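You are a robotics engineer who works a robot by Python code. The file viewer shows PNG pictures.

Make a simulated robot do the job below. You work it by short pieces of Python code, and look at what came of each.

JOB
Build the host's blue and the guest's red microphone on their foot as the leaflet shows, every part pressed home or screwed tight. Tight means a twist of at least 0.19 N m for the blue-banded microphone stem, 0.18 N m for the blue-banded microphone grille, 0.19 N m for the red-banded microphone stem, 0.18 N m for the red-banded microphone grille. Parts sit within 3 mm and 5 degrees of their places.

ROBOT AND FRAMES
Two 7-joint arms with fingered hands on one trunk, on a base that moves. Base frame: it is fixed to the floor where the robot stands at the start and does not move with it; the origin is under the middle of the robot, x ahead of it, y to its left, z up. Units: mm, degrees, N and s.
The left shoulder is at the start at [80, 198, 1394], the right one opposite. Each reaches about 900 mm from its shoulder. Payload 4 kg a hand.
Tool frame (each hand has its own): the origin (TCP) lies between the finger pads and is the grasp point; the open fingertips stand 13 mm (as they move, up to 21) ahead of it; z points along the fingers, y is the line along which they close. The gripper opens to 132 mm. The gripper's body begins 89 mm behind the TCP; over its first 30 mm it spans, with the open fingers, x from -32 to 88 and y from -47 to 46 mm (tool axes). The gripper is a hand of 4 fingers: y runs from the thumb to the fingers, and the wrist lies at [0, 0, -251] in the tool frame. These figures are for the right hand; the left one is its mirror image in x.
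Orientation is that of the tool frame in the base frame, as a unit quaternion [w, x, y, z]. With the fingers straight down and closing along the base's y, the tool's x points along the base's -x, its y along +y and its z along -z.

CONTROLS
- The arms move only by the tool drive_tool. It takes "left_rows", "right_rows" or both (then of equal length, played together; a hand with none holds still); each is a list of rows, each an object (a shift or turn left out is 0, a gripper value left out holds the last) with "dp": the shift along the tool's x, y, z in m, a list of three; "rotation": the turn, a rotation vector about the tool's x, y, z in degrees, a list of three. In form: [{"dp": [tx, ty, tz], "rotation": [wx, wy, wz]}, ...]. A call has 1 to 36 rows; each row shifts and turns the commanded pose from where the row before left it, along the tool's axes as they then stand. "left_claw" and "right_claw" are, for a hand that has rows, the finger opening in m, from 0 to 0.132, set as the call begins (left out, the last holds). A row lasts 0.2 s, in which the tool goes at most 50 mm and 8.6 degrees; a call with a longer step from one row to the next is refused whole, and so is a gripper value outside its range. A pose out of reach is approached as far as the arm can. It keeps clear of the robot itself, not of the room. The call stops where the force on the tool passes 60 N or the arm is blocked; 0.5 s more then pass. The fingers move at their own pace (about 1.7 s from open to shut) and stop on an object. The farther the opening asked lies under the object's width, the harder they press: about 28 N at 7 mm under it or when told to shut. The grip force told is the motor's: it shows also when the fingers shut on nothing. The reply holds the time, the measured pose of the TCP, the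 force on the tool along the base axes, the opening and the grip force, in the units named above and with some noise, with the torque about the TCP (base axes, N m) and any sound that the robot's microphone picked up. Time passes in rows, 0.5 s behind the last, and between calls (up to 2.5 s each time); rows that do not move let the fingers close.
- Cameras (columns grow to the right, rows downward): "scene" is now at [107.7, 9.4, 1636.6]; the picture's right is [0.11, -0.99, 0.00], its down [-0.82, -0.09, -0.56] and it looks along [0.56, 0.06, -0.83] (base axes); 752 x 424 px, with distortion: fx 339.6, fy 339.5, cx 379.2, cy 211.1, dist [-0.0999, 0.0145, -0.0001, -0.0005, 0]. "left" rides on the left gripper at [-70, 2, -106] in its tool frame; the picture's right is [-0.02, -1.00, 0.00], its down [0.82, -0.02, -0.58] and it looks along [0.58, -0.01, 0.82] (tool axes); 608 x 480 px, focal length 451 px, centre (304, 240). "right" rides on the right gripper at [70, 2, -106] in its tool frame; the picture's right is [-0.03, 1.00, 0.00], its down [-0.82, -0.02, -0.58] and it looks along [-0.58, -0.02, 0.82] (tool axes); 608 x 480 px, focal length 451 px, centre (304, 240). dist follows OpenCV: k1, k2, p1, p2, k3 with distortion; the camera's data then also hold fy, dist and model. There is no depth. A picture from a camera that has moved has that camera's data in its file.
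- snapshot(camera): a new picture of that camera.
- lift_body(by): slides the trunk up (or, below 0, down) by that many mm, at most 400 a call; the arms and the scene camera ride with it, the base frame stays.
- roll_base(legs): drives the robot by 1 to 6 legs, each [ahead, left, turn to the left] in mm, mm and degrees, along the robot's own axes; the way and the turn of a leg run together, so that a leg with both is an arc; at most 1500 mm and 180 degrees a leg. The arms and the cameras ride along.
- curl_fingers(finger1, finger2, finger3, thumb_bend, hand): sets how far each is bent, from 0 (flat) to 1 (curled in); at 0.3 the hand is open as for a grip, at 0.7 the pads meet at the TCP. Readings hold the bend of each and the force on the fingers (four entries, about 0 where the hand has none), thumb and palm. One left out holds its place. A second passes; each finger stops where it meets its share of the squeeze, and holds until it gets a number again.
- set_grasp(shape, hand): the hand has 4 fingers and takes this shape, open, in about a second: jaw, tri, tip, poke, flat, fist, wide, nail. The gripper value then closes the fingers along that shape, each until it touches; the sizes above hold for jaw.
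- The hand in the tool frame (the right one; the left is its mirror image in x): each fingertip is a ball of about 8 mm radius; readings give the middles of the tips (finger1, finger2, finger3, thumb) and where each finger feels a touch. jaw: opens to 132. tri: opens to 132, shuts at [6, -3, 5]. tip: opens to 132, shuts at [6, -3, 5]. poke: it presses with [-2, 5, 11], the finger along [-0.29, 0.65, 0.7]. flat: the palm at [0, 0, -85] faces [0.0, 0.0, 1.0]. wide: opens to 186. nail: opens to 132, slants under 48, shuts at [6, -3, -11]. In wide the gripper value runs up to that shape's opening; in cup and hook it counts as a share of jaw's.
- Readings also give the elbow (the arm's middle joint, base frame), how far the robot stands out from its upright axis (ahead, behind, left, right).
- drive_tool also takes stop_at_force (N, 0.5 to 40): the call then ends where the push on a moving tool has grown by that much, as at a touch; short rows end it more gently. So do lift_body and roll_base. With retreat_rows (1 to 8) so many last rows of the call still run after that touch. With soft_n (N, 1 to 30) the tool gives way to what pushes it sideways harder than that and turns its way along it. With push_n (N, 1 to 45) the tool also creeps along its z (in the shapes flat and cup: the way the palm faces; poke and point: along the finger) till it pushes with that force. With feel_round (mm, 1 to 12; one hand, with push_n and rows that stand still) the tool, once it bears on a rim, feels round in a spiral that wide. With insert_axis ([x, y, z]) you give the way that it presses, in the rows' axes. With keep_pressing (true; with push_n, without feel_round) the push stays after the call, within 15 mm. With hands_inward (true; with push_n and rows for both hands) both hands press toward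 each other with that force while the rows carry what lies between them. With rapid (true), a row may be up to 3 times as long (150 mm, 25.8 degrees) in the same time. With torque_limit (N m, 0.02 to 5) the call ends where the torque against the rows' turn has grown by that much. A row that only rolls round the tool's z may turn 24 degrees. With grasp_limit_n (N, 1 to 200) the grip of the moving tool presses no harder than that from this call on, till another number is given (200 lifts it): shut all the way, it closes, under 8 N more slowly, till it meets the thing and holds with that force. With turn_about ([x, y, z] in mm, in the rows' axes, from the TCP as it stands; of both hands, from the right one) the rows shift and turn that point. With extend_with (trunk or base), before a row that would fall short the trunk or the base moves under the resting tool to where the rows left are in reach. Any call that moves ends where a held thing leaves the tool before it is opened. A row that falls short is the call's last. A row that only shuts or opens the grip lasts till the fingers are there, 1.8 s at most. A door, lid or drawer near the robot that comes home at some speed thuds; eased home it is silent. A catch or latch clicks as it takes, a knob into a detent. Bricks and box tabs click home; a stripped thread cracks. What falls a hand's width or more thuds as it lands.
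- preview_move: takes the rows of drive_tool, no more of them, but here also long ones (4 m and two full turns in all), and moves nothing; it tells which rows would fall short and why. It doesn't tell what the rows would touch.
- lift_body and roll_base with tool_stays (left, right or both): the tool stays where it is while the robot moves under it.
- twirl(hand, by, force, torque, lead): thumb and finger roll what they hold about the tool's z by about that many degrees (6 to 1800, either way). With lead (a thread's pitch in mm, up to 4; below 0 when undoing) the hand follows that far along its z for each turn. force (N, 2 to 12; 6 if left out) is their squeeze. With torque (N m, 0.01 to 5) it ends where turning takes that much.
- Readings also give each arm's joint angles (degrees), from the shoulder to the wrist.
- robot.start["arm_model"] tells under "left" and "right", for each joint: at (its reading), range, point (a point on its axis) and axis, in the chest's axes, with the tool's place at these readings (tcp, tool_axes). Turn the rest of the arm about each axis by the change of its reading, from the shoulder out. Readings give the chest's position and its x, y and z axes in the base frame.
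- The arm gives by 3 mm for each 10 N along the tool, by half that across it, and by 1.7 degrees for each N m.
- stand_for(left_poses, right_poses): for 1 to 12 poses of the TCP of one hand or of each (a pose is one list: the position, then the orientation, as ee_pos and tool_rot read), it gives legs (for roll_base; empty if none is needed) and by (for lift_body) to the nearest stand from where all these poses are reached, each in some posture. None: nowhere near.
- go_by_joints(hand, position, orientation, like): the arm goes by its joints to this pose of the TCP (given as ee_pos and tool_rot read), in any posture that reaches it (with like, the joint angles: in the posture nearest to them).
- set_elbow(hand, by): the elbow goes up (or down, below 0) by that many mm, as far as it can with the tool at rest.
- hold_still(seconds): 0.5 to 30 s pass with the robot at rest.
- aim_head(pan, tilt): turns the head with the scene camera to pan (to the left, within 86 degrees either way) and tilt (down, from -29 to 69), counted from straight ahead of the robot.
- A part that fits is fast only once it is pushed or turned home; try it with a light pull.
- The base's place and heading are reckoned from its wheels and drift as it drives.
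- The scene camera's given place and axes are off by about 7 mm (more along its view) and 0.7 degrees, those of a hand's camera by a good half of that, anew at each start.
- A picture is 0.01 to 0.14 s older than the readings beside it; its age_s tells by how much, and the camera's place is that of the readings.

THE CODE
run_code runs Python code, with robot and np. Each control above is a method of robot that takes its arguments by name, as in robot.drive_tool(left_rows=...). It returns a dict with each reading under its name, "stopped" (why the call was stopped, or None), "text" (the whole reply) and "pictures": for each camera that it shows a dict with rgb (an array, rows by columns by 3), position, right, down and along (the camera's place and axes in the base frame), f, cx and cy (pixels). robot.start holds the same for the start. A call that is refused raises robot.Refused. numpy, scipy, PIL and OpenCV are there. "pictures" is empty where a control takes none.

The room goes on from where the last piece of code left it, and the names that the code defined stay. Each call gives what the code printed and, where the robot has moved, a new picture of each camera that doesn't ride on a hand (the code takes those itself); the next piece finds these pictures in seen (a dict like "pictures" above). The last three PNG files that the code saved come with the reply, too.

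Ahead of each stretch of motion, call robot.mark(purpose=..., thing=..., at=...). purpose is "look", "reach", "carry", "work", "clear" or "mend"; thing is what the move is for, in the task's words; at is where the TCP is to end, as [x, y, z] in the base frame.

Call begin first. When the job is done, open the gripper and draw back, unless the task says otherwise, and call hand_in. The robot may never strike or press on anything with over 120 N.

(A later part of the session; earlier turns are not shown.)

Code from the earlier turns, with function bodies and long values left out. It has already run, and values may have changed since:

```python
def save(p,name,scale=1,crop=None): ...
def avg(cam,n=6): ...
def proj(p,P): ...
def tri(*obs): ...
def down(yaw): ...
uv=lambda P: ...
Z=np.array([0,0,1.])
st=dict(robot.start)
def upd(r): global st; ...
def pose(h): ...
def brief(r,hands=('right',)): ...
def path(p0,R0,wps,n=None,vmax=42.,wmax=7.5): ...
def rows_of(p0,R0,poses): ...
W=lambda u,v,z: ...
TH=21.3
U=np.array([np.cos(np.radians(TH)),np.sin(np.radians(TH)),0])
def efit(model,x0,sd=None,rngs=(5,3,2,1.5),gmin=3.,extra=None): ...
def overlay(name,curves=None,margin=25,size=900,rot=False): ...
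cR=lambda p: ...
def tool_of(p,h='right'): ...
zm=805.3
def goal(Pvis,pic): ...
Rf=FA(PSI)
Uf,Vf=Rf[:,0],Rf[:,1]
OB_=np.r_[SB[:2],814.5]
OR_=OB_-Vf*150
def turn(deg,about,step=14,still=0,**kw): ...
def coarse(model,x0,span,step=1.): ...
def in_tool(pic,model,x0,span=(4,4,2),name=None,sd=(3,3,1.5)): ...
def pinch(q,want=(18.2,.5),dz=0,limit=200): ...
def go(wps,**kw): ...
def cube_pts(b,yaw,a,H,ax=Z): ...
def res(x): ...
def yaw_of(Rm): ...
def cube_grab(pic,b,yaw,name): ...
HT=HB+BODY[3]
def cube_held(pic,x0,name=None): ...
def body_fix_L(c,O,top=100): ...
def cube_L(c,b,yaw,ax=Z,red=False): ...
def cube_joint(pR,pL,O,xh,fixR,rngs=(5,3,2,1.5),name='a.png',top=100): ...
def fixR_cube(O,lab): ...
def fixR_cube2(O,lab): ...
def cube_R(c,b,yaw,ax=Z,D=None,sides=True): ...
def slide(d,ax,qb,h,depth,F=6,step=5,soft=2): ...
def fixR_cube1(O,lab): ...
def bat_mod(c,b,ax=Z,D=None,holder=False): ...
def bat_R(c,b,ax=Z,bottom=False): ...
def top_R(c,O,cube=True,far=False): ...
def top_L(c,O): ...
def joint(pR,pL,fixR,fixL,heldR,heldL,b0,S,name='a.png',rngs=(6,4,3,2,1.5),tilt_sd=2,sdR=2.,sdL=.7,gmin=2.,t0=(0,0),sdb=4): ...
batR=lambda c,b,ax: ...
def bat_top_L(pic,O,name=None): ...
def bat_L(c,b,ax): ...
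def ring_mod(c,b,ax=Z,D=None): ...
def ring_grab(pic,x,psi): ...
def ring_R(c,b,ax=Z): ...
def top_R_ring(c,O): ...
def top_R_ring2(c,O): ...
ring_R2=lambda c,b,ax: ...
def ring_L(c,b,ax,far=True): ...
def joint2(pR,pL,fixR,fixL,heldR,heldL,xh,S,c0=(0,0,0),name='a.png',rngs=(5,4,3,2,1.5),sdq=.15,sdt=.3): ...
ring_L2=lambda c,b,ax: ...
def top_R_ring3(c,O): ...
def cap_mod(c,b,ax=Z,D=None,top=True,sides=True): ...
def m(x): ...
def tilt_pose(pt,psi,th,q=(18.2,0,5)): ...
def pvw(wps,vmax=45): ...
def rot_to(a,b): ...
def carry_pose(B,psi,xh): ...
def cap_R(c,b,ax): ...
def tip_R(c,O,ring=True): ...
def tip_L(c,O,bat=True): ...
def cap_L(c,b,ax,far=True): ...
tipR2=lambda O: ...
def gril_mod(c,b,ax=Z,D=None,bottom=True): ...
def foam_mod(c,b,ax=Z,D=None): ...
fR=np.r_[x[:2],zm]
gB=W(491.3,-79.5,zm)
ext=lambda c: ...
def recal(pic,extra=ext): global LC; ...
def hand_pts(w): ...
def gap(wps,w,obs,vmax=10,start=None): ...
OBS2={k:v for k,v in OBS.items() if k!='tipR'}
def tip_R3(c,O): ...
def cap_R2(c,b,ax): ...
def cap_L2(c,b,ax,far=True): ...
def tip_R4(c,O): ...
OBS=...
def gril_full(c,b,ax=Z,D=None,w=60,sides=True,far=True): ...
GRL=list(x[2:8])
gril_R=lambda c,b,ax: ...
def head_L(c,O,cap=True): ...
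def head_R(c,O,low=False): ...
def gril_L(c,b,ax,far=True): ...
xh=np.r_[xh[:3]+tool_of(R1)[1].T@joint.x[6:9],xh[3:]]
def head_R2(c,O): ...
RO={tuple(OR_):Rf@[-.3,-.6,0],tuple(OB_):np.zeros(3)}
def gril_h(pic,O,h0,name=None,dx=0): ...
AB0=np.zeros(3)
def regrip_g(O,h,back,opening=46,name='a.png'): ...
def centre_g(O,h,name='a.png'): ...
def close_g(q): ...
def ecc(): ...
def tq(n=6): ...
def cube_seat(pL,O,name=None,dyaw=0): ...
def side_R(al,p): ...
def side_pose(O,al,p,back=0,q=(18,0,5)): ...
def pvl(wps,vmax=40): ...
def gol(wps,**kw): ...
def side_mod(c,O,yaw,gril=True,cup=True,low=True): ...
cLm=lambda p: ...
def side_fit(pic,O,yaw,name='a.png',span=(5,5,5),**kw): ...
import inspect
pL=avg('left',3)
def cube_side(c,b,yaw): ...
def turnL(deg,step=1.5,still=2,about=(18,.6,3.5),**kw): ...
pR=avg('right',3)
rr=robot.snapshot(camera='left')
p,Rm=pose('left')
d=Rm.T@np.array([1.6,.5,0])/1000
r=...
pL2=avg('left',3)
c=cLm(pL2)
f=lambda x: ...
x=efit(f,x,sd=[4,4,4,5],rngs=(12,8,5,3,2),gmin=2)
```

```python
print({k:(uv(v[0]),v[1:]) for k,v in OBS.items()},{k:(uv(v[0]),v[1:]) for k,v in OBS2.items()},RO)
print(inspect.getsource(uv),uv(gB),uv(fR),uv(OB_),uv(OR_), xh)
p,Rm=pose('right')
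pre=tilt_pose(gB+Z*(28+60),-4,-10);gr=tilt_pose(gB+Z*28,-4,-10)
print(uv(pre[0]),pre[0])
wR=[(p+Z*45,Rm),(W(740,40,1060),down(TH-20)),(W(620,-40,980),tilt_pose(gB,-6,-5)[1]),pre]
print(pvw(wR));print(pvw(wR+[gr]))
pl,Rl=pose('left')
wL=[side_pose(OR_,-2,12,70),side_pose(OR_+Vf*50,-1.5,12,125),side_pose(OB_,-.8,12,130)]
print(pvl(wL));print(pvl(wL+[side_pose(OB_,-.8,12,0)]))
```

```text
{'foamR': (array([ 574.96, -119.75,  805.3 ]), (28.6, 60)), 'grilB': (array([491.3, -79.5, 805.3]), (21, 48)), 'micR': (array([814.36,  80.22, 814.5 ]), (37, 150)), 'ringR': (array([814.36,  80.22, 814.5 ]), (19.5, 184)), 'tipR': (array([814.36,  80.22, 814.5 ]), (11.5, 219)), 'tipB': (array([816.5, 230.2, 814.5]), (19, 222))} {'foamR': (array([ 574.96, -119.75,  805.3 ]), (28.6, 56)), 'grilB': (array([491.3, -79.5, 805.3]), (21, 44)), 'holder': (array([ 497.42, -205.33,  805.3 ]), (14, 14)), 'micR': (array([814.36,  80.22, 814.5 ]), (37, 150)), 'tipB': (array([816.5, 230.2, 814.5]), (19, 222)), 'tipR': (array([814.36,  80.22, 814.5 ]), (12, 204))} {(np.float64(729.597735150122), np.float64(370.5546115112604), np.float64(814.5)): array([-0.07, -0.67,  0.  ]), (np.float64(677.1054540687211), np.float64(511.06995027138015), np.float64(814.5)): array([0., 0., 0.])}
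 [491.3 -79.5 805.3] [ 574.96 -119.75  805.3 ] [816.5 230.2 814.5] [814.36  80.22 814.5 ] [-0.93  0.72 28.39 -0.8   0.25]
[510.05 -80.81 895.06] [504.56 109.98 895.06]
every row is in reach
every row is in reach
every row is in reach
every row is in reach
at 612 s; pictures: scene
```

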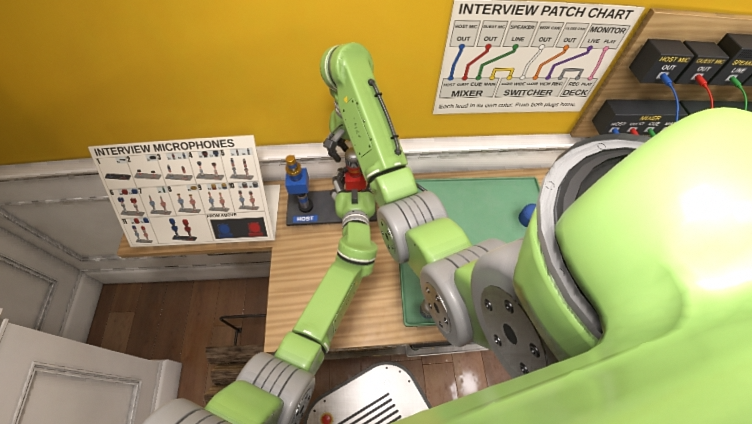

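```python
def both(wR,wL,dR=0,dL=0,prev=False,vR=42.,vL=42.,**kw):
    p0,R0_=pose('right');q0,Q0=pose('left')
    a=[(p0,R0_)]*dR+path(p0,R0_,wR,vmax=vR);b=[(q0,Q0)]*dL+path(q0,Q0,wL,vmax=vL)
    n=max(len(a),len(b));a+=[a[-1]]*(n-len(a));b+=[b[-1]]*(n-len(b))
    A=dict(right_rows=rows_of(p0,R0_,a),left_rows=rows_of(q0,Q0,b))
    t=robot.preview_move(**A)['text'].split('\n')[0]
    if prev: print(n,t);return a,b
    assert t.startswith('every row'),t
    r=upd(robot.drive_tool(**A,**kw));brief(r,('left','right'));return r
OB={'foamR':(fR,28.6,60),'grilB':(gB,21.1,48),'holder':(W(497.4,-205.3,zm),14,14),'micR':(OR_,37,150),'grR':(OR_,21.1,233),'tipB':(OB_,19,222)}
p,Rm=pose('right')
pre=tilt_pose(gB+Z*(28+55),-4,-10)
wR=[(p+Z*48,Rm),(W(770,5,1078),down(TH-25)),(W(630,-65,1000),tilt_pose(gB,-10,-5)[1]),pre]
wL=[side_pose(OR_,-2,12,70),side_pose(OR_+Vf*50,-1.5,12,125),side_pose(OB_,-.8,12,130)]
print(gap(wR,54,OB),gap([gr],54,OB,start=pre))
a,b=both(wR,wL,dL=3,prev=True,vR=38)
for x,y in zip(a,b): print(uv(x[0]).round(),uv(y[0]).round())
```

```text
{'foamR': np.float64(17.2), 'grilB': np.float64(28.6), 'holder': np.float64(91.2), 'micR': np.float64(53.4), 'grR': np.float64(8.1), 'tipB': np.float64(69.7)} {'foamR': np.float64(9.2), 'grilB': np.float64(5.2), 'holder': np.float64(60.1), 'micR': np.float64(245.8), 'grR': np.float64(261.7), 'tipB': np.float64(349.6)}
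14 every row is in reach
[ 813.   81. 1048.] [811.  79. 961.]
[ 813.   81. 1074.] [811.  79. 961.]
[ 800.   56. 1077.] [811.  79. 961.]
[ 776.   14. 1078.] [789.  76. 960.]
[ 754.  -11. 1075.] [752.  78. 959.]
[ 726.  -31. 1062.] [713.  97. 958.]
[ 693.  -45. 1043.] [683. 131. 958.]
[ 659.  -57. 1021.] [672. 168. 958.]
[629. -65. 999.] [673. 209. 958.]
[601. -72. 977.] [678. 232. 958.]
[573. -78. 953.] [678. 232. 958.]
[545. -81. 927.] [678. 232. 958.]
[522. -81. 903.] [678. 232. 958.]
[510. -81. 890.] [678. 232. 958.]
at 612 s; pictures: scene
```

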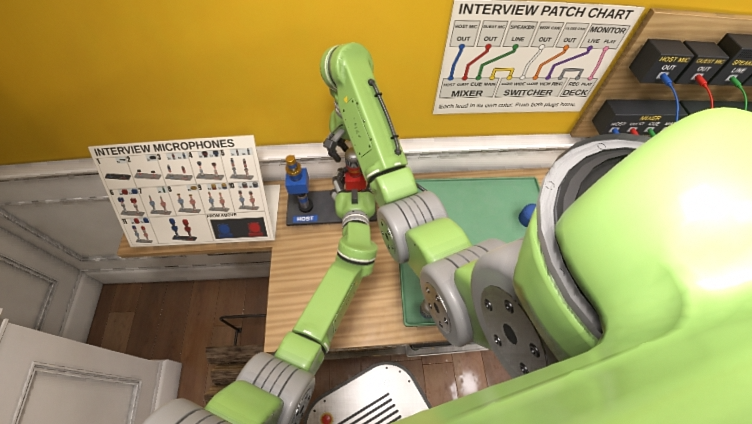

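```python
wR=[(p+Z*55,Rm),(W(770,5,1085),down(TH-25)),(W(620,-65,1010),tilt_pose(gB,-10,-5)[1]),pre]
print(gap(wR,54,OB))
robot.mark(purpose='reach',thing='blue-banded microphone grille',at=pre[0].round(1).tolist())
r=both(wR,wL,dL=3,vR=38,left_claw=.072,right_claw=.054)
pR=avg('right',3);pL=avg('left',3);save(pR,'a.png',1.5);save(pL,'b.png',1.5)
```

```text
{'foamR': np.float64(17.2), 'grilB': np.float64(28.6), 'holder': np.float64(91.2), 'micR': np.float64(53.5), 'grR': np.float64(8.1), 'tipB': np.float64(69.7)}
Traceback (most recent call last):
  File "code222", line 5, in <module>
    r=both(wR,wL,dL=3,vR=38,left_claw=.072,right_claw=.054)
  File "code221", line 9, in both
    assert t.startswith('every row'),t
           ~~~~~~~~~~~~^^^^^^^^^^^^^
AssertionError: right hand would fall short: row 10 (row 10: the arm would meet the robot's body; short by 21.0 mm and 2.0 degrees; another posture of the arm reaches the last pose; with extend_with the robot looks for a place from which the rows are in reach)
at 612 s; pictures: scene
```

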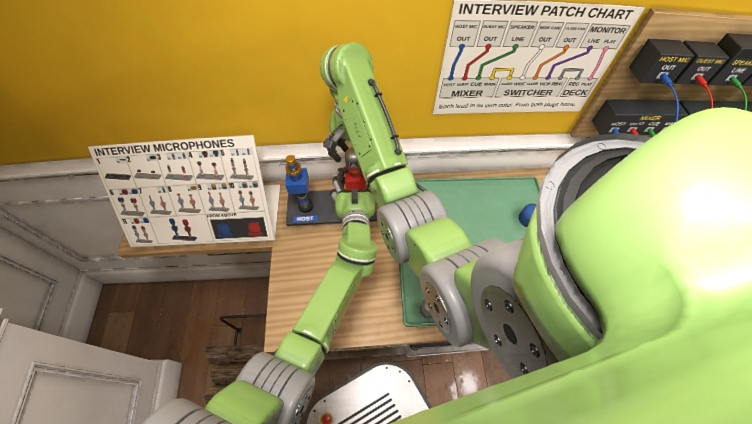

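```python
wR=[(p+Z*54,Rm),(W(770,5,1082),down(TH-25)),(W(640,-60,995),tilt_pose(gB,-10,-7)[1]),pre]
print(gap(wR,54,OB))
r=both(wR,wL,dL=3,vR=38,left_claw=.072,right_claw=.054)
pR=avg('right',3);pL=avg('left',3);save(pR,'a.png',1.5);save(pL,'b.png',1.5)
```

```text
{'foamR': np.float64(16.9), 'grilB': np.float64(28.6), 'holder': np.float64(91.2), 'micR': np.float64(53.6), 'grR': np.float64(8.1), 'tipB': np.float64(69.7)}
t=614.6 stop=stopped in row 14 (right hand): the arm was blocked (arm near the robot's body); the commanded pose is now the measured one
 left p=[544.9 462.7 955.9] z=[ 91.7  34.3 -20.3] yaw=-157.3 F=[0.1, 1.2, 0.1] T=[-0.02, 0.02, 0.05] w=72.0 g=0.1 q=[-36, -8, -6, 96, -68, -12, -14]
 right p=[541.7 131.7 926.8] z=[-15.1  -3.5 -98.8] yaw=14.1 F=[0.9, 0.1, 0.7] T=[-0.04, 0.01, 0.02] w=54.4 g=0.1 q=[26, -43, 53, 93, 123, 145, 38]
  left joints allow a turn about the tool's z of: [250.0, -190.0] | right joints allow a turn about the tool's z of: [150.0, 0.0] | stops so far: 1 | stopped in row 14 (right hand): the arm was blocked (arm near the robot's body); the commanded pose is now the measured one
at 615 s; pictures: scene, a.png, b.png
```

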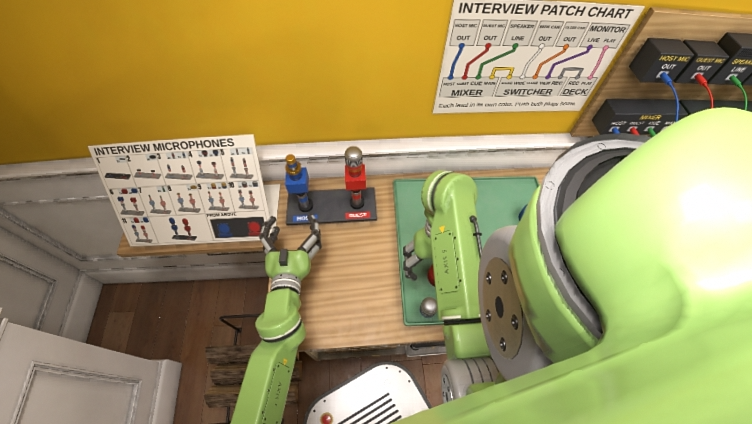

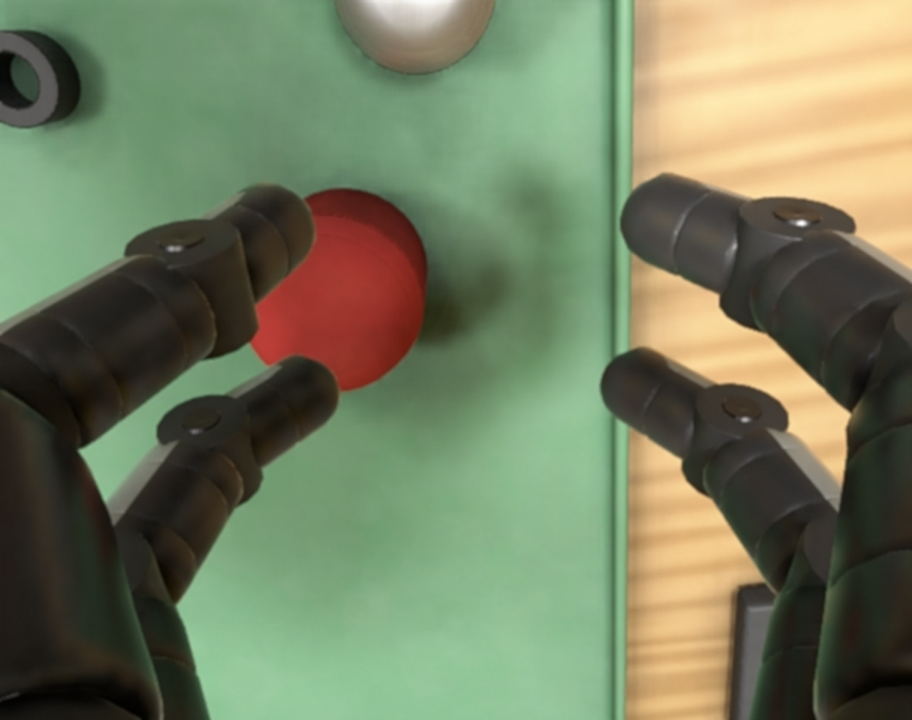

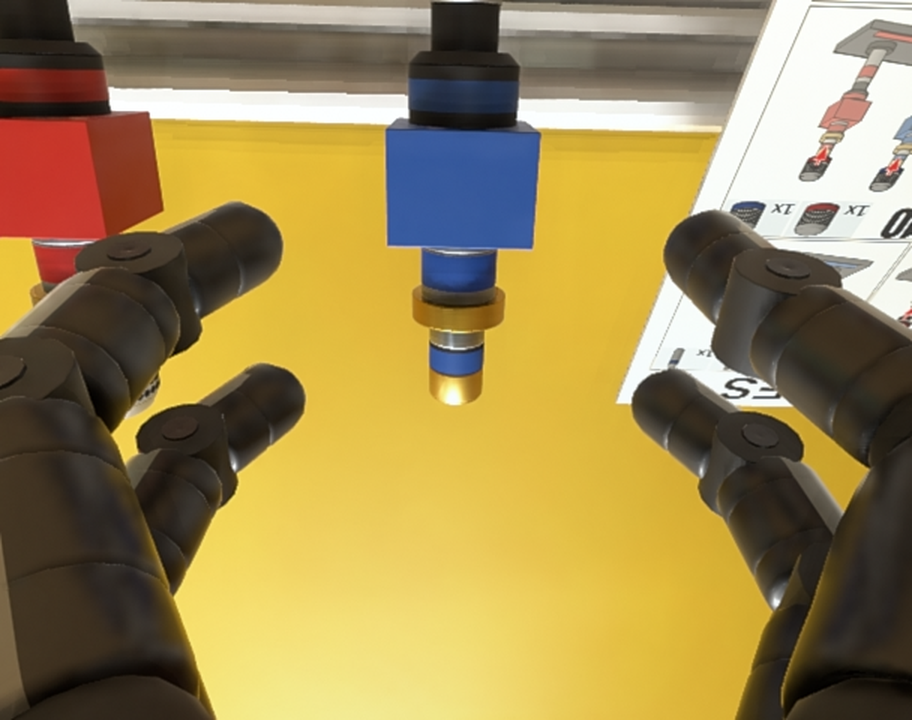

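```python
p,Rm=pose('right');print(uv(p),st['right_elbow'] if 'right_elbow' in st else [k for k in st if 'elbow' in k],[ (k,st[k]) for k in st if 'chest' in k or 'trunk' in k])
for psi in (-4,-20,15):
  for th in (-10,-15,-20,-25):
    pre_=tilt_pose(gB+Z*(28+40),psi,th);gr_=tilt_pose(gB+Z*28,psi,th)
    print(psi,th,pvw([pre_],20)[:110],'|',pvw([pre_,gr_],20)[:110],gap([pre_,gr_],54,{k:OB[k] for k in('foamR','grilB')}))
```

```text
[552.54 -74.07 926.8 ] [291.1, 33.3, 1146.0] [('trunk travel left (down, up)', [-835.0, 5.0]), ('chest position', [141.1, 132.1, 1424.7]), ('chest axes', [[0.6921, 0.7218, -0.0015], [-0.7218, 0.6921, 0.0006], [0.0015, 0.0007, 1.0]])]
-4 -10 every row is in reach | every row is in reach {'foamR': np.float64(9.2), 'grilB': np.float64(5.2)}
-4 -15 every row is in reach | every row is in reach {'foamR': np.float64(6.2), 'grilB': np.float64(5.2)}
-4 -20 every row is in reach | every row is in reach {'foamR': np.float64(1.8), 'grilB': np.float64(5.2)}
-4 -25 every row is in reach | every row is in reach {'foamR': np.float64(-2.4), 'grilB': np.float64(5.2)}
-20 -10 every row is in reach | every row is in reach {'foamR': np.float64(22.0), 'grilB': np.float64(5.2)}
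-20 -15 every row is in reach | every row is in reach {'foamR': np.float64(21.0), 'grilB': np.float64(5.2)}
-20 -20 every row is in reach | every row is in reach {'foamR': np.float64(20.3), 'grilB': np.float64(5.2)}
-20 -25 every row is in reach | every row is in reach {'foamR': np.float64(17.1), 'grilB': np.float64(5.2)}
15 -10 every row is in reach | every row is in reach {'foamR': np.float64(-9.3), 'grilB': np.float64(5.2)}
15 -15 every row is in reach | every row is in reach {'foamR': np.float64(-13.0), 'grilB': np.float64(5.2)}
15 -20 every row is in reach | every row is in reach {'foamR': np.float64(-15.1), 'grilB': np.float64(5.2)}
15 -25 every row is in reach | every row is in reach {'foamR': np.float64(-16.9), 'grilB': np.float64(5.2)}
at 615 s; pictures: scene
```

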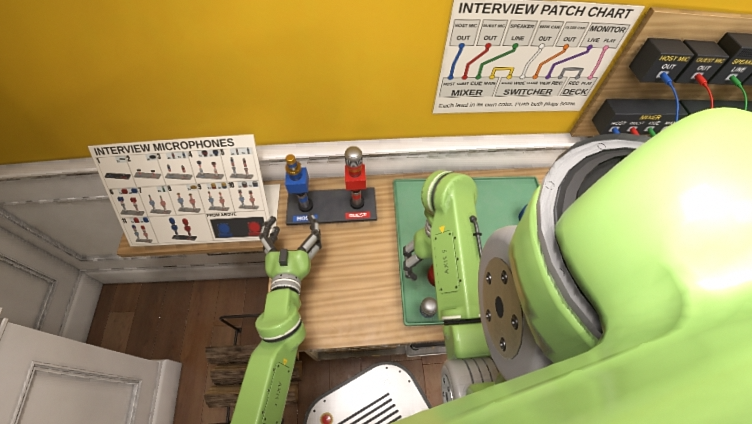

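```python
for psi,th in ((-20,-10),(-20,-15),(-20,-20),(-10,-15)):
  for du in (0,-20,-40,-60,-80):
    pre_=tilt_pose(gB+U*du+Z*(28+45),psi,th);gr_=tilt_pose(gB+U*du+Z*28,psi,th)
    print(psi,th,du,pvw([pre_,gr_],20)[:130])
```

```text
-20 -10 0 every row is in reach
-20 -10 -20 every row is in reach
-20 -10 -40 right hand would fall short: row 4, 5, 6 (row 4: the arm would meet the robot's body; short by 5.0 mm and 1.0 degrees; no clear po
-20 -10 -60 right hand would fall short: row 4, 5, 6, 7, 9 (row 4: the arm would meet the robot's body; short by 17.0 mm and 2.0 degrees; no c
-20 -10 -80 right hand would fall short: row 4, 5, 6, 7, 8, 9, 10 (row 4: the arm would meet the robot's body; short by 24.0 mm and 2.0 degree
-20 -15 0 every row is in reach
-20 -15 -20 every row is in reach
-20 -15 -40 every row is in reach
-20 -15 -60 right hand would fall short: row 4, 5, 6 (row 4: the arm would meet the robot's body; short by 7.0 mm and 1.0 degrees; no clear po
-20 -15 -80 right hand would fall short: row 4, 5, 6, 7 (row 4: the arm would meet the robot's body; short by 14.0 mm and 1.0 degrees; no clea
-20 -20 0 every row is in reach
-20 -20 -20 every row is in reach
-20 -20 -40 every row is in reach
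-20 -20 -60 every row is in reach
-20 -20 -80 right hand would fall short: row 5, 6 (row 5: the arm would meet the robot's body; short by 21.0 mm and 3.0 degrees; no clear post
-10 -15 0 every row is in reach
-10 -15 -20 every row is in reach
-10 -15 -40 every row is in reach
-10 -15 -60 right hand would fall short: row 5, 6 (row 5: the arm would meet the robot's body; short by 17.0 mm and 1.0 degrees; no clear post
-10 -15 -80 right hand would fall short: row 4, 5, 6, 7 (row 4: the arm would meet the robot's body; short by 12.0 mm and 1.0 degrees; no clea
at 615 s; pictures: scene
```

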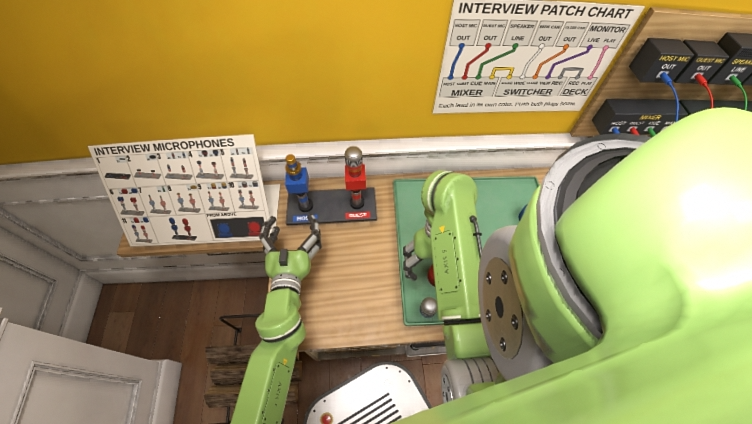

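```python
c=cR(pR);print(proj(c,np.array([gB+Z*30,gB+Z*30+U*21,fR+Z*40]))*1.5)
pre=tilt_pose(gB+Z*(28+36),-20,-15)
mid=tilt_pose(gB+U*14+Z*(28+65),-15,-14)
print(gap([mid,pre],54,{k:OB[k] for k in('foamR','grilB','holder')}))
robot.mark(purpose='reach',thing='blue-banded microphone grille',at=pre[0].round(1).tolist())
r=go([mid,pre],vmax=20,extra=1)
pR=avg('right',3)
q,x=in_tool(pR,lambda c,b:gril_full(c,b),gB,span=(6,6,2),name='a.png');print(uv(x));save(pR,'b.png',1.5)
```

```text
[[411.37 -26.9 ]
 [425.03  59.05]
 [330.33 300.71]]
{'foamR': np.float64(17.1), 'grilB': np.float64(12.1), 'holder': np.float64(67.0)}
t=616.7 stop=None
 right p=[504.8 104.5 868.7] z=[-26.   -0.3 -96.6] yaw=1.4 F=[-0.1, -0.3, -0.1] T=[-0.02, 0.0, 0.0] w=54.4 g=0.1 q=[34, -40, 41, 92, 130, 138, 49]
  right joints allow a turn about the tool's z of: [130.0, -20.0] | stops so far: 1
code56:18: RuntimeWarning: invalid value encountered in cast
  gx,gy=grads(cam);H,Wd=gx.shape[:2];i=np.clip(q[:,1].astype(int),0,H-1);j=np.clip(q[:,0].astype(int),0,Wd-1)
seen at [489.36 107.66 803.39] in tool [ 0.    4.8  66.87] n=63/72 med=0.75 in=0.41
[495.04 -77.46 803.39]
at 617 s; pictures: scene, a.png, b.png
```

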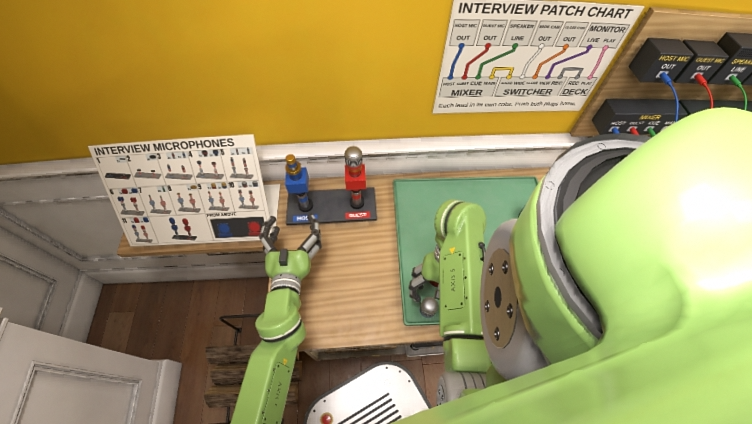

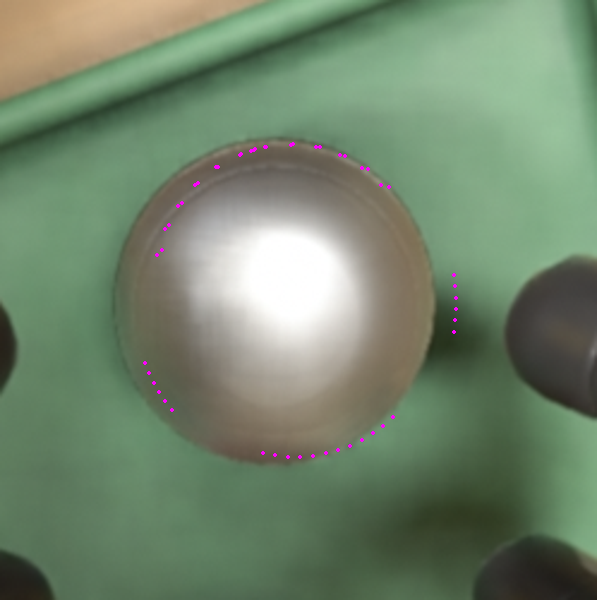

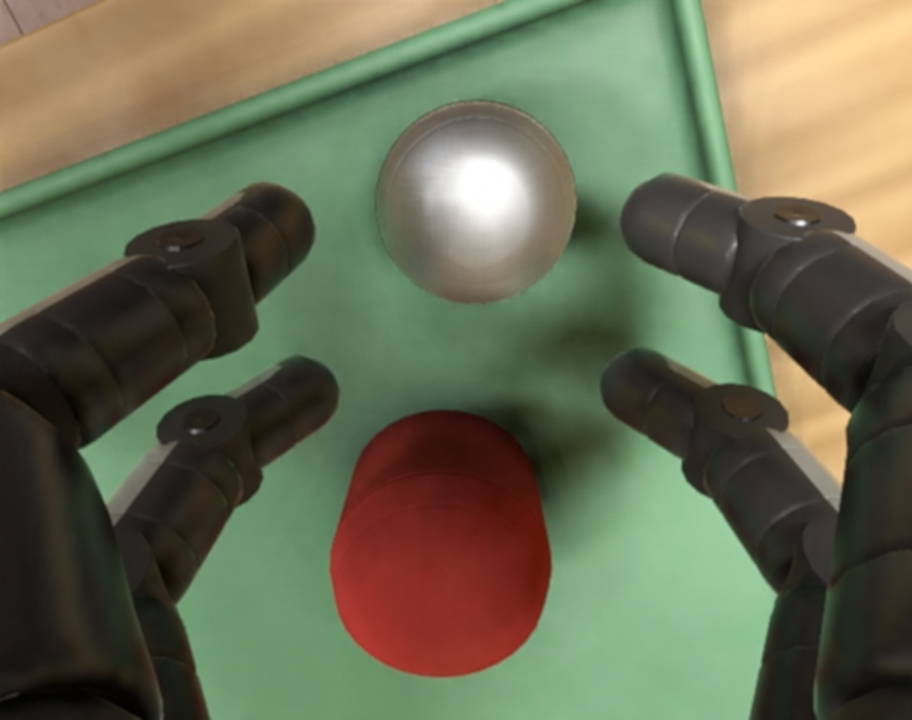

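```python
def ring_pts(c0,r,n=48):
    a=np.linspace(0,2*np.pi,n,endpoint=False);return c0+r*np.c_[np.cos(a),np.sin(a),0*a]
gtop=lambda c,b:[(c,ring_pts(b+Z*GRL[3],GRL[0]))]
q,xg=in_tool(pR,gtop,gB,span=(6,6,2),name='a.png');print(uv(xg))
q2,xf=in_tool(pR,lambda c,b:foam_mod(c,b),fR,span=(6,6,2),name='b.png');print(uv(xf))
```

```text
seen at [488.57 104.74 804.65] in tool [ 1.16  1.9  65.87] n=48/48 med=0.20 in=0.83
[493.25 -79.88 804.65]
seen at [580.69  96.48 805.29] in tool [-87.4   -8.5   41.33] n=55/56 med=0.08 in=0.98
[ 576.07 -121.04  805.29]
at 617 s; pictures: a.png, b.png
```

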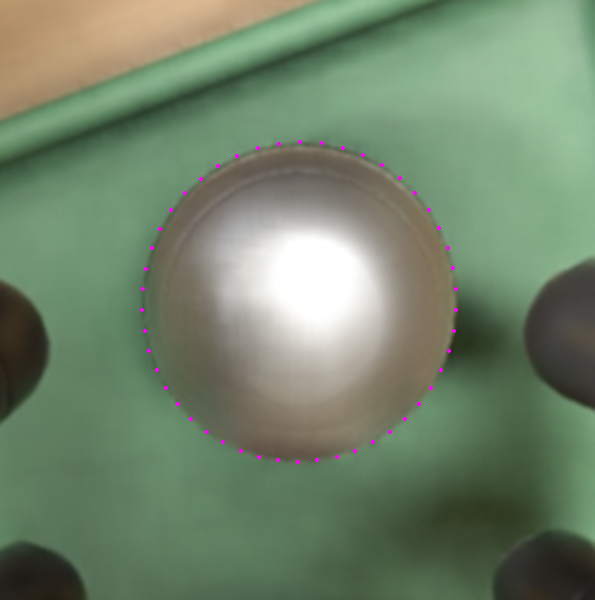

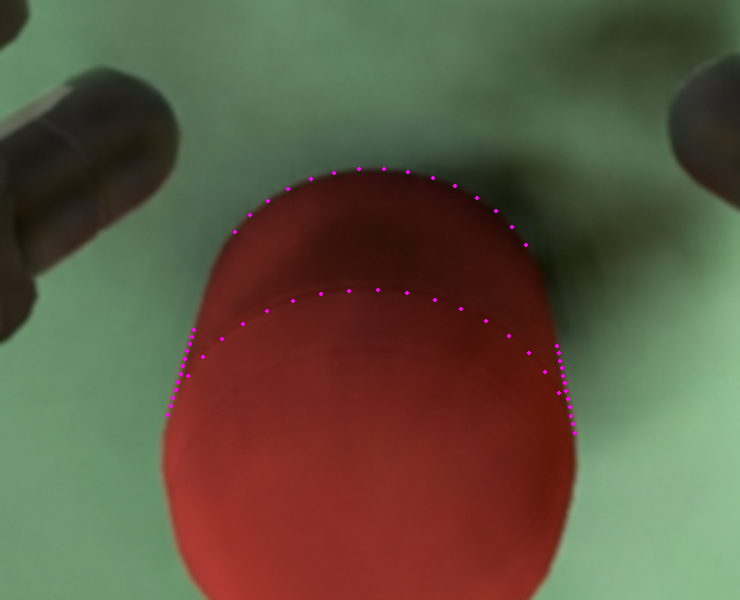

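```python
gB=np.r_[xg[:2],zm];fR=np.r_[xf[:2],zm]
tp_,Rg=tilt_pose(np.r_[xg[:2],zm+28],-20,-15)
tgt=(goal(tp_,pR),Rg)
print(gap([tgt],54,{'foamR':(fR,28.6,60),'grilB':(gB,21.1,48)}))
robot.mark(purpose='reach',thing='blue-banded microphone grille',at=tgt[0].round(1).tolist())
r=go([tgt],vmax=14,extra=1)
pR=avg('right',3);tp,tR=tool_of(pR)
q,xg2=in_tool(pR,gtop,gB,span=(3,3,2),name='a.png');qp=tR.T@(xg2+Z*28-tp);print(uv(xg2),'pinch pt in tool',qp);save(pR,'b.png',1.3)
```

```text
{'foamR': np.float64(24.3), 'grilB': np.float64(3.8)}
t=617.9 stop=None
 right p=[506.6 106.5 835.4] z=[-26.2  -0.3 -96.5] yaw=1.4 F=[0.8, -0.1, -0.6] T=[0.02, 0.02, 0.01] w=54.4 g=0.1 q=[33, -36, 35, 90, 136, 130, 55]
  right joints allow a turn about the tool's z of: [120.0, -110.0] | stops so far: 1
seen at [487.73 104.49 803.92] in tool [10.86 -0.09 34.27] n=48/48 med=0.16 in=0.96
[492.37 -79.82 803.92] pinch pt in tool [18.25 -0.11  7.26]
at 618 s; pictures: scene, a.png, b.png
```

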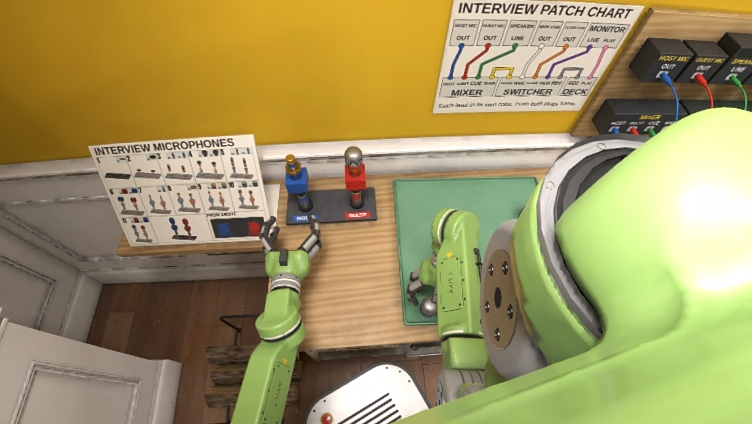

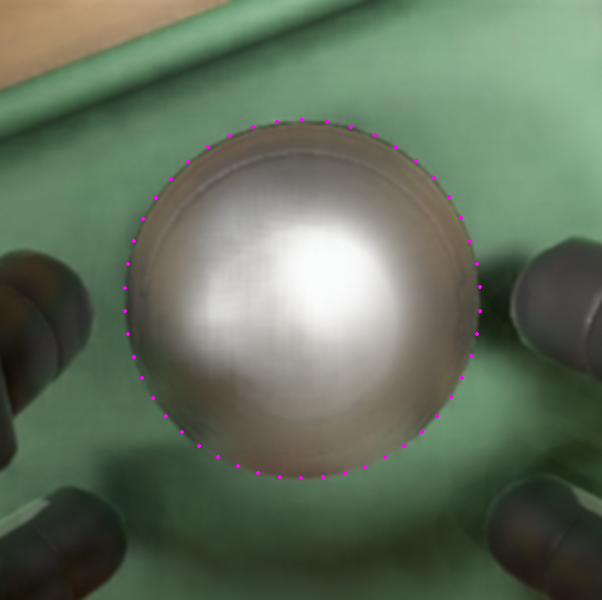

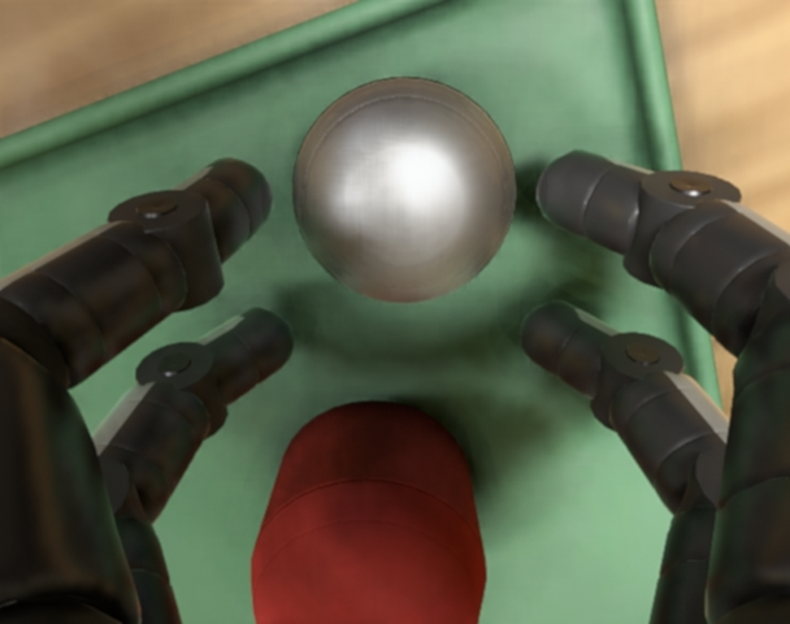

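```python
r=pinch((18.8,-.1),want=(18.2,.3));print(r.get('right_touch'))
pG=avg('right',3);tp,tR=tool_of(pG)
q,xg3=in_tool(pG,gtop,gB,span=(3,3,2),name='a.png');print(uv(xg3),'top circle in tool',tR.T@(xg3+Z*GRL[3]-tp),'bottom (mat) in tool',tR.T@(np.r_[xg3[:2],zm]-tp),'up in tool',tR.T@Z);save(pG,'b.png',1.3)
```

```text
t=620.4 stop=None
 right p=[506.1 106.3 835.4] z=[-26.   -0.3 -96.6] yaw=1.4 F=[-0.2, 0.9, -0.2] T=[0.02, -0.01, 0.03] w=23.2 g=28.0 q=[33, -36, 35, 90, 136, 130, 55]
  right joints allow a turn about the tool's z of: [120.0, -110.0] | stops so far: 1
  ff [17.4, 0.1, 0.0, 0.1, 17.4, 0.0] [[18.2, 26.0, 5.5], [-17.2, 2.3, 5.2], [-17.5, -7.2, 4.7], [18.9, -25.2, 5.4]]
[[17.7, 21.6, 5.8], None, None, [18.9, -20.9, 5.0]]
seen at [488.56 105.41 806.01] in tool [10.68  0.1  33.7 ] n=48/48 med=0.28 in=0.75
[493.48 -79.26 806.01] top circle in tool [20.37  0.18 -2.45] bottom (mat) in tool [10.49  0.09 34.39] up in tool [ 0.26  0.   -0.97]
at 620 s; pictures: scene, a.png, b.png
```

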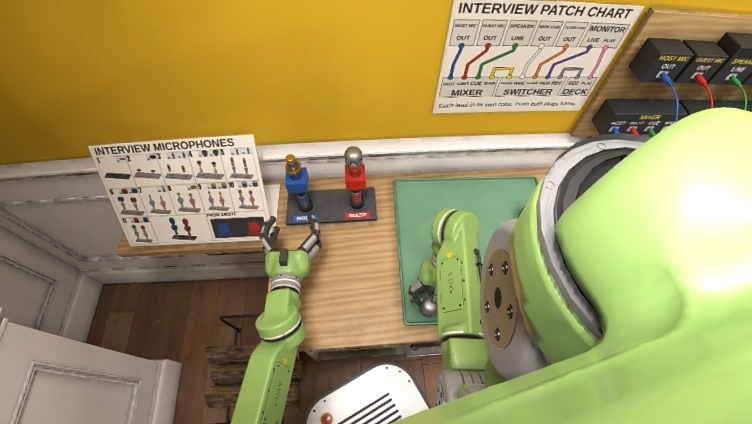

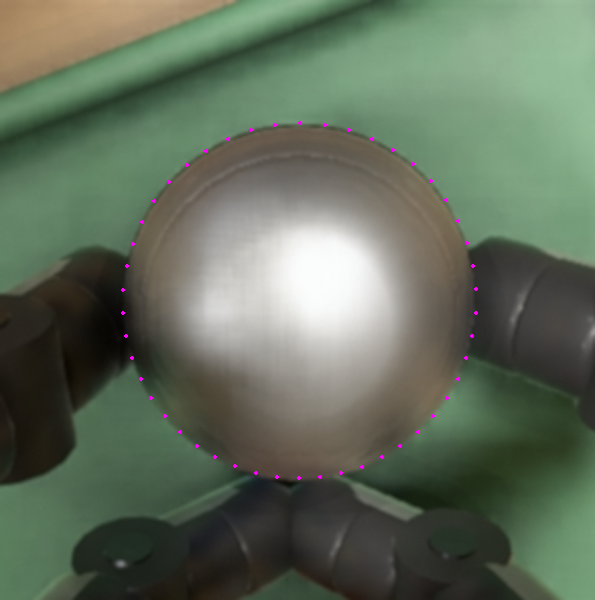

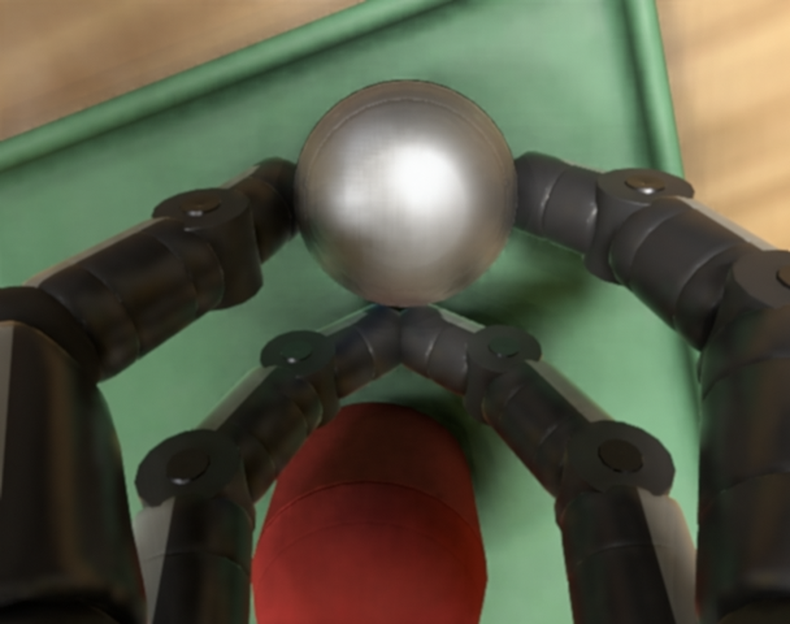

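```python
xh=np.array([10.49,.1,34.4,15.07,0])
p,Rm=pose('right')
CT=HT+26
ws=[carry_pose(W(497,-70,zm+18),-18,xh),carry_pose(W(545,-15,zm+62),-5,xh),carry_pose(W(655,35,zm+140),25,xh),carry_pose(W(745,125,zm+245),62,xh),carry_pose(OB_-Uf*8-Vf*12+Z*(CT+20),86,xh),carry_pose(OB_+Z*(CT+10),90,xh)]
OB2={'foamR':(fR,28.6,60),'micR':(OR_,37,150),'grR':(OR_,21.1,233),'tipB':(OB_,12,CT),'cubeB':(OB_,37,150),'left':(W(650,232,900),75,105)}
print(gap(ws,42,OB2));print(pvw(ws,36))
ps=path(p,Rm,ws,vmax=36)
for a,b in ps: print(uv(a+b@xh[:3]).round(),uv(a+b@[0,0,-251]).round(),end=' | ')
```

```text
{'foamR': np.float64(6.1), 'micR': np.float64(54.1), 'grR': np.float64(16.7), 'tipB': np.float64(31.4), 'cubeB': np.float64(91.4), 'left': np.float64(38.7)}
every row is in reach
[496. -72. 820.] [ 576.  -99. 1093.] | [508. -55. 839.] [ 589.  -76. 1111.] | [529. -30. 855.] [ 612.  -43. 1128.] | [552. -10. 873.] [ 636.  -14. 1146.] | [579.   3. 892.] [ 663.   10. 1165.] | [609.  14. 911.] [ 691.   31. 1184.] | [638.  25. 931.] [ 717.   53. 1203.] | [661.  39. 951.] [ 736.   78. 1224.] | [680.  55. 977.] [ 749.  103. 1250.] | [ 698.   72. 1005.] [ 761.  129. 1277.] | [ 716.   91. 1029.] [ 770.  155. 1302.] | [ 734.  111. 1046.] [ 779.  182. 1319.] | [ 753.  135. 1051.] [ 788.  211. 1324.] | [ 773.  165. 1053.] [ 799.  246. 1325.] | [ 794.  197. 1053.] [ 809.  280. 1326.] | [ 810.  220. 1053.] [ 815.  304. 1326.] | [ 816.  230. 1044.] [ 817.  315. 1317.] |
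at 620 s; pictures: scene
```

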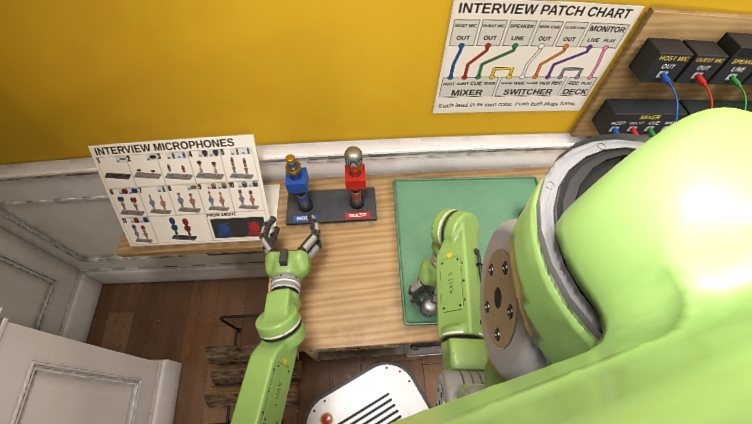

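```python
sc=seen['scene'];cl=cLm(pL)
try:
    P=tri([(sc,(254.5,135.5)),(cl,(617/1.5,403/1.5))]);print(P)
except Exception as e: print(e)
ws=[carry_pose(W(494,-64,zm+20),-18,xh),carry_pose(W(538,-5,zm+64),-5,xh),carry_pose(W(650,35,zm+140),25,xh),carry_pose(W(735,135,zm+245),62,xh),carry_pose(OB_-Uf*10-Vf*10+Z*(CT+20),86,xh),carry_pose(OB_+Z*(CT+10),90,xh)]
print(gap(ws,42,OB2));print(pvw(ws,34))
```

```text
ray() missing 1 required positional argument: 'v'
{'foamR': np.float64(13.7), 'micR': np.float64(59.4), 'grR': np.float64(27.0), 'tipB': np.float64(31.3), 'cubeB': np.float64(91.4), 'left': np.float64(33.3)}
every row is in reach
at 620 s; pictures: scene
```

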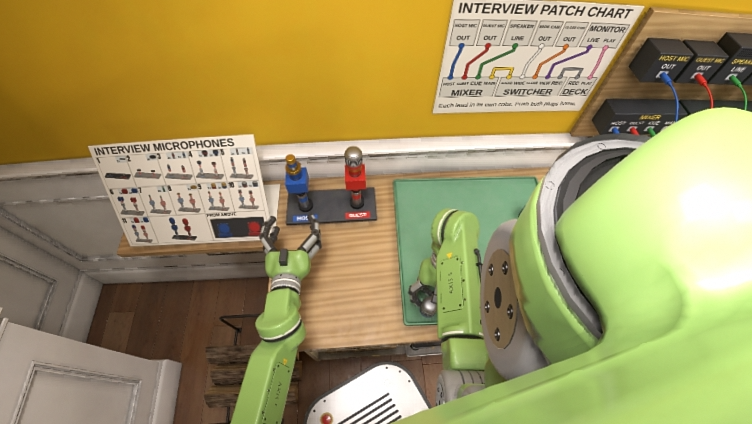

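```python
P,e=tri((sc,254.5,135.5),(cl,617/1.5,403/1.5));print(uv(P),e)
P2,e=tri((sc,272,240),(cl,775/1.5,0));print(uv(P2),e)
```

```text
[ 859.98  319.56 1059.83] [8.254776626408795, 8.25477662640857]
[663.85 294.99 896.25] [20.730890394970736, 20.73089039497066]
at 620 s; pictures: none, as the robot has not moved
```

```python
robot.mark(purpose='carry',thing='blue-banded microphone grille',at=ws[-1][0].round(1).tolist())
r=go(ws,vmax=34,extra=1);print(r['right_finger forces'])
pR=avg('right',3);pL=avg('left',4);save(pR,'a.png',1.5);save(pL,'b.png',4,crop=(220,130,390,380))
```

```text
t=625.4 stop=None
 right p=[ 668.9  531.4 1072.3] z=[  9.7 -24.4 -96.5] yaw=111.2 F=[1.2, -0.1, 0.3] T=[-0.02, -0.03, 0.0] w=22.6 g=28.3 q=[-14, 56, 22, 16, 121, 129, -9]
  right joints allow a turn about the tool's z of: [190.0, -170.0] | stops so far: 1
[24.6, 0.1, 0.0, 0.0, 24.6, 0.0]
at 625 s; pictures: scene, a.png, b.png
```

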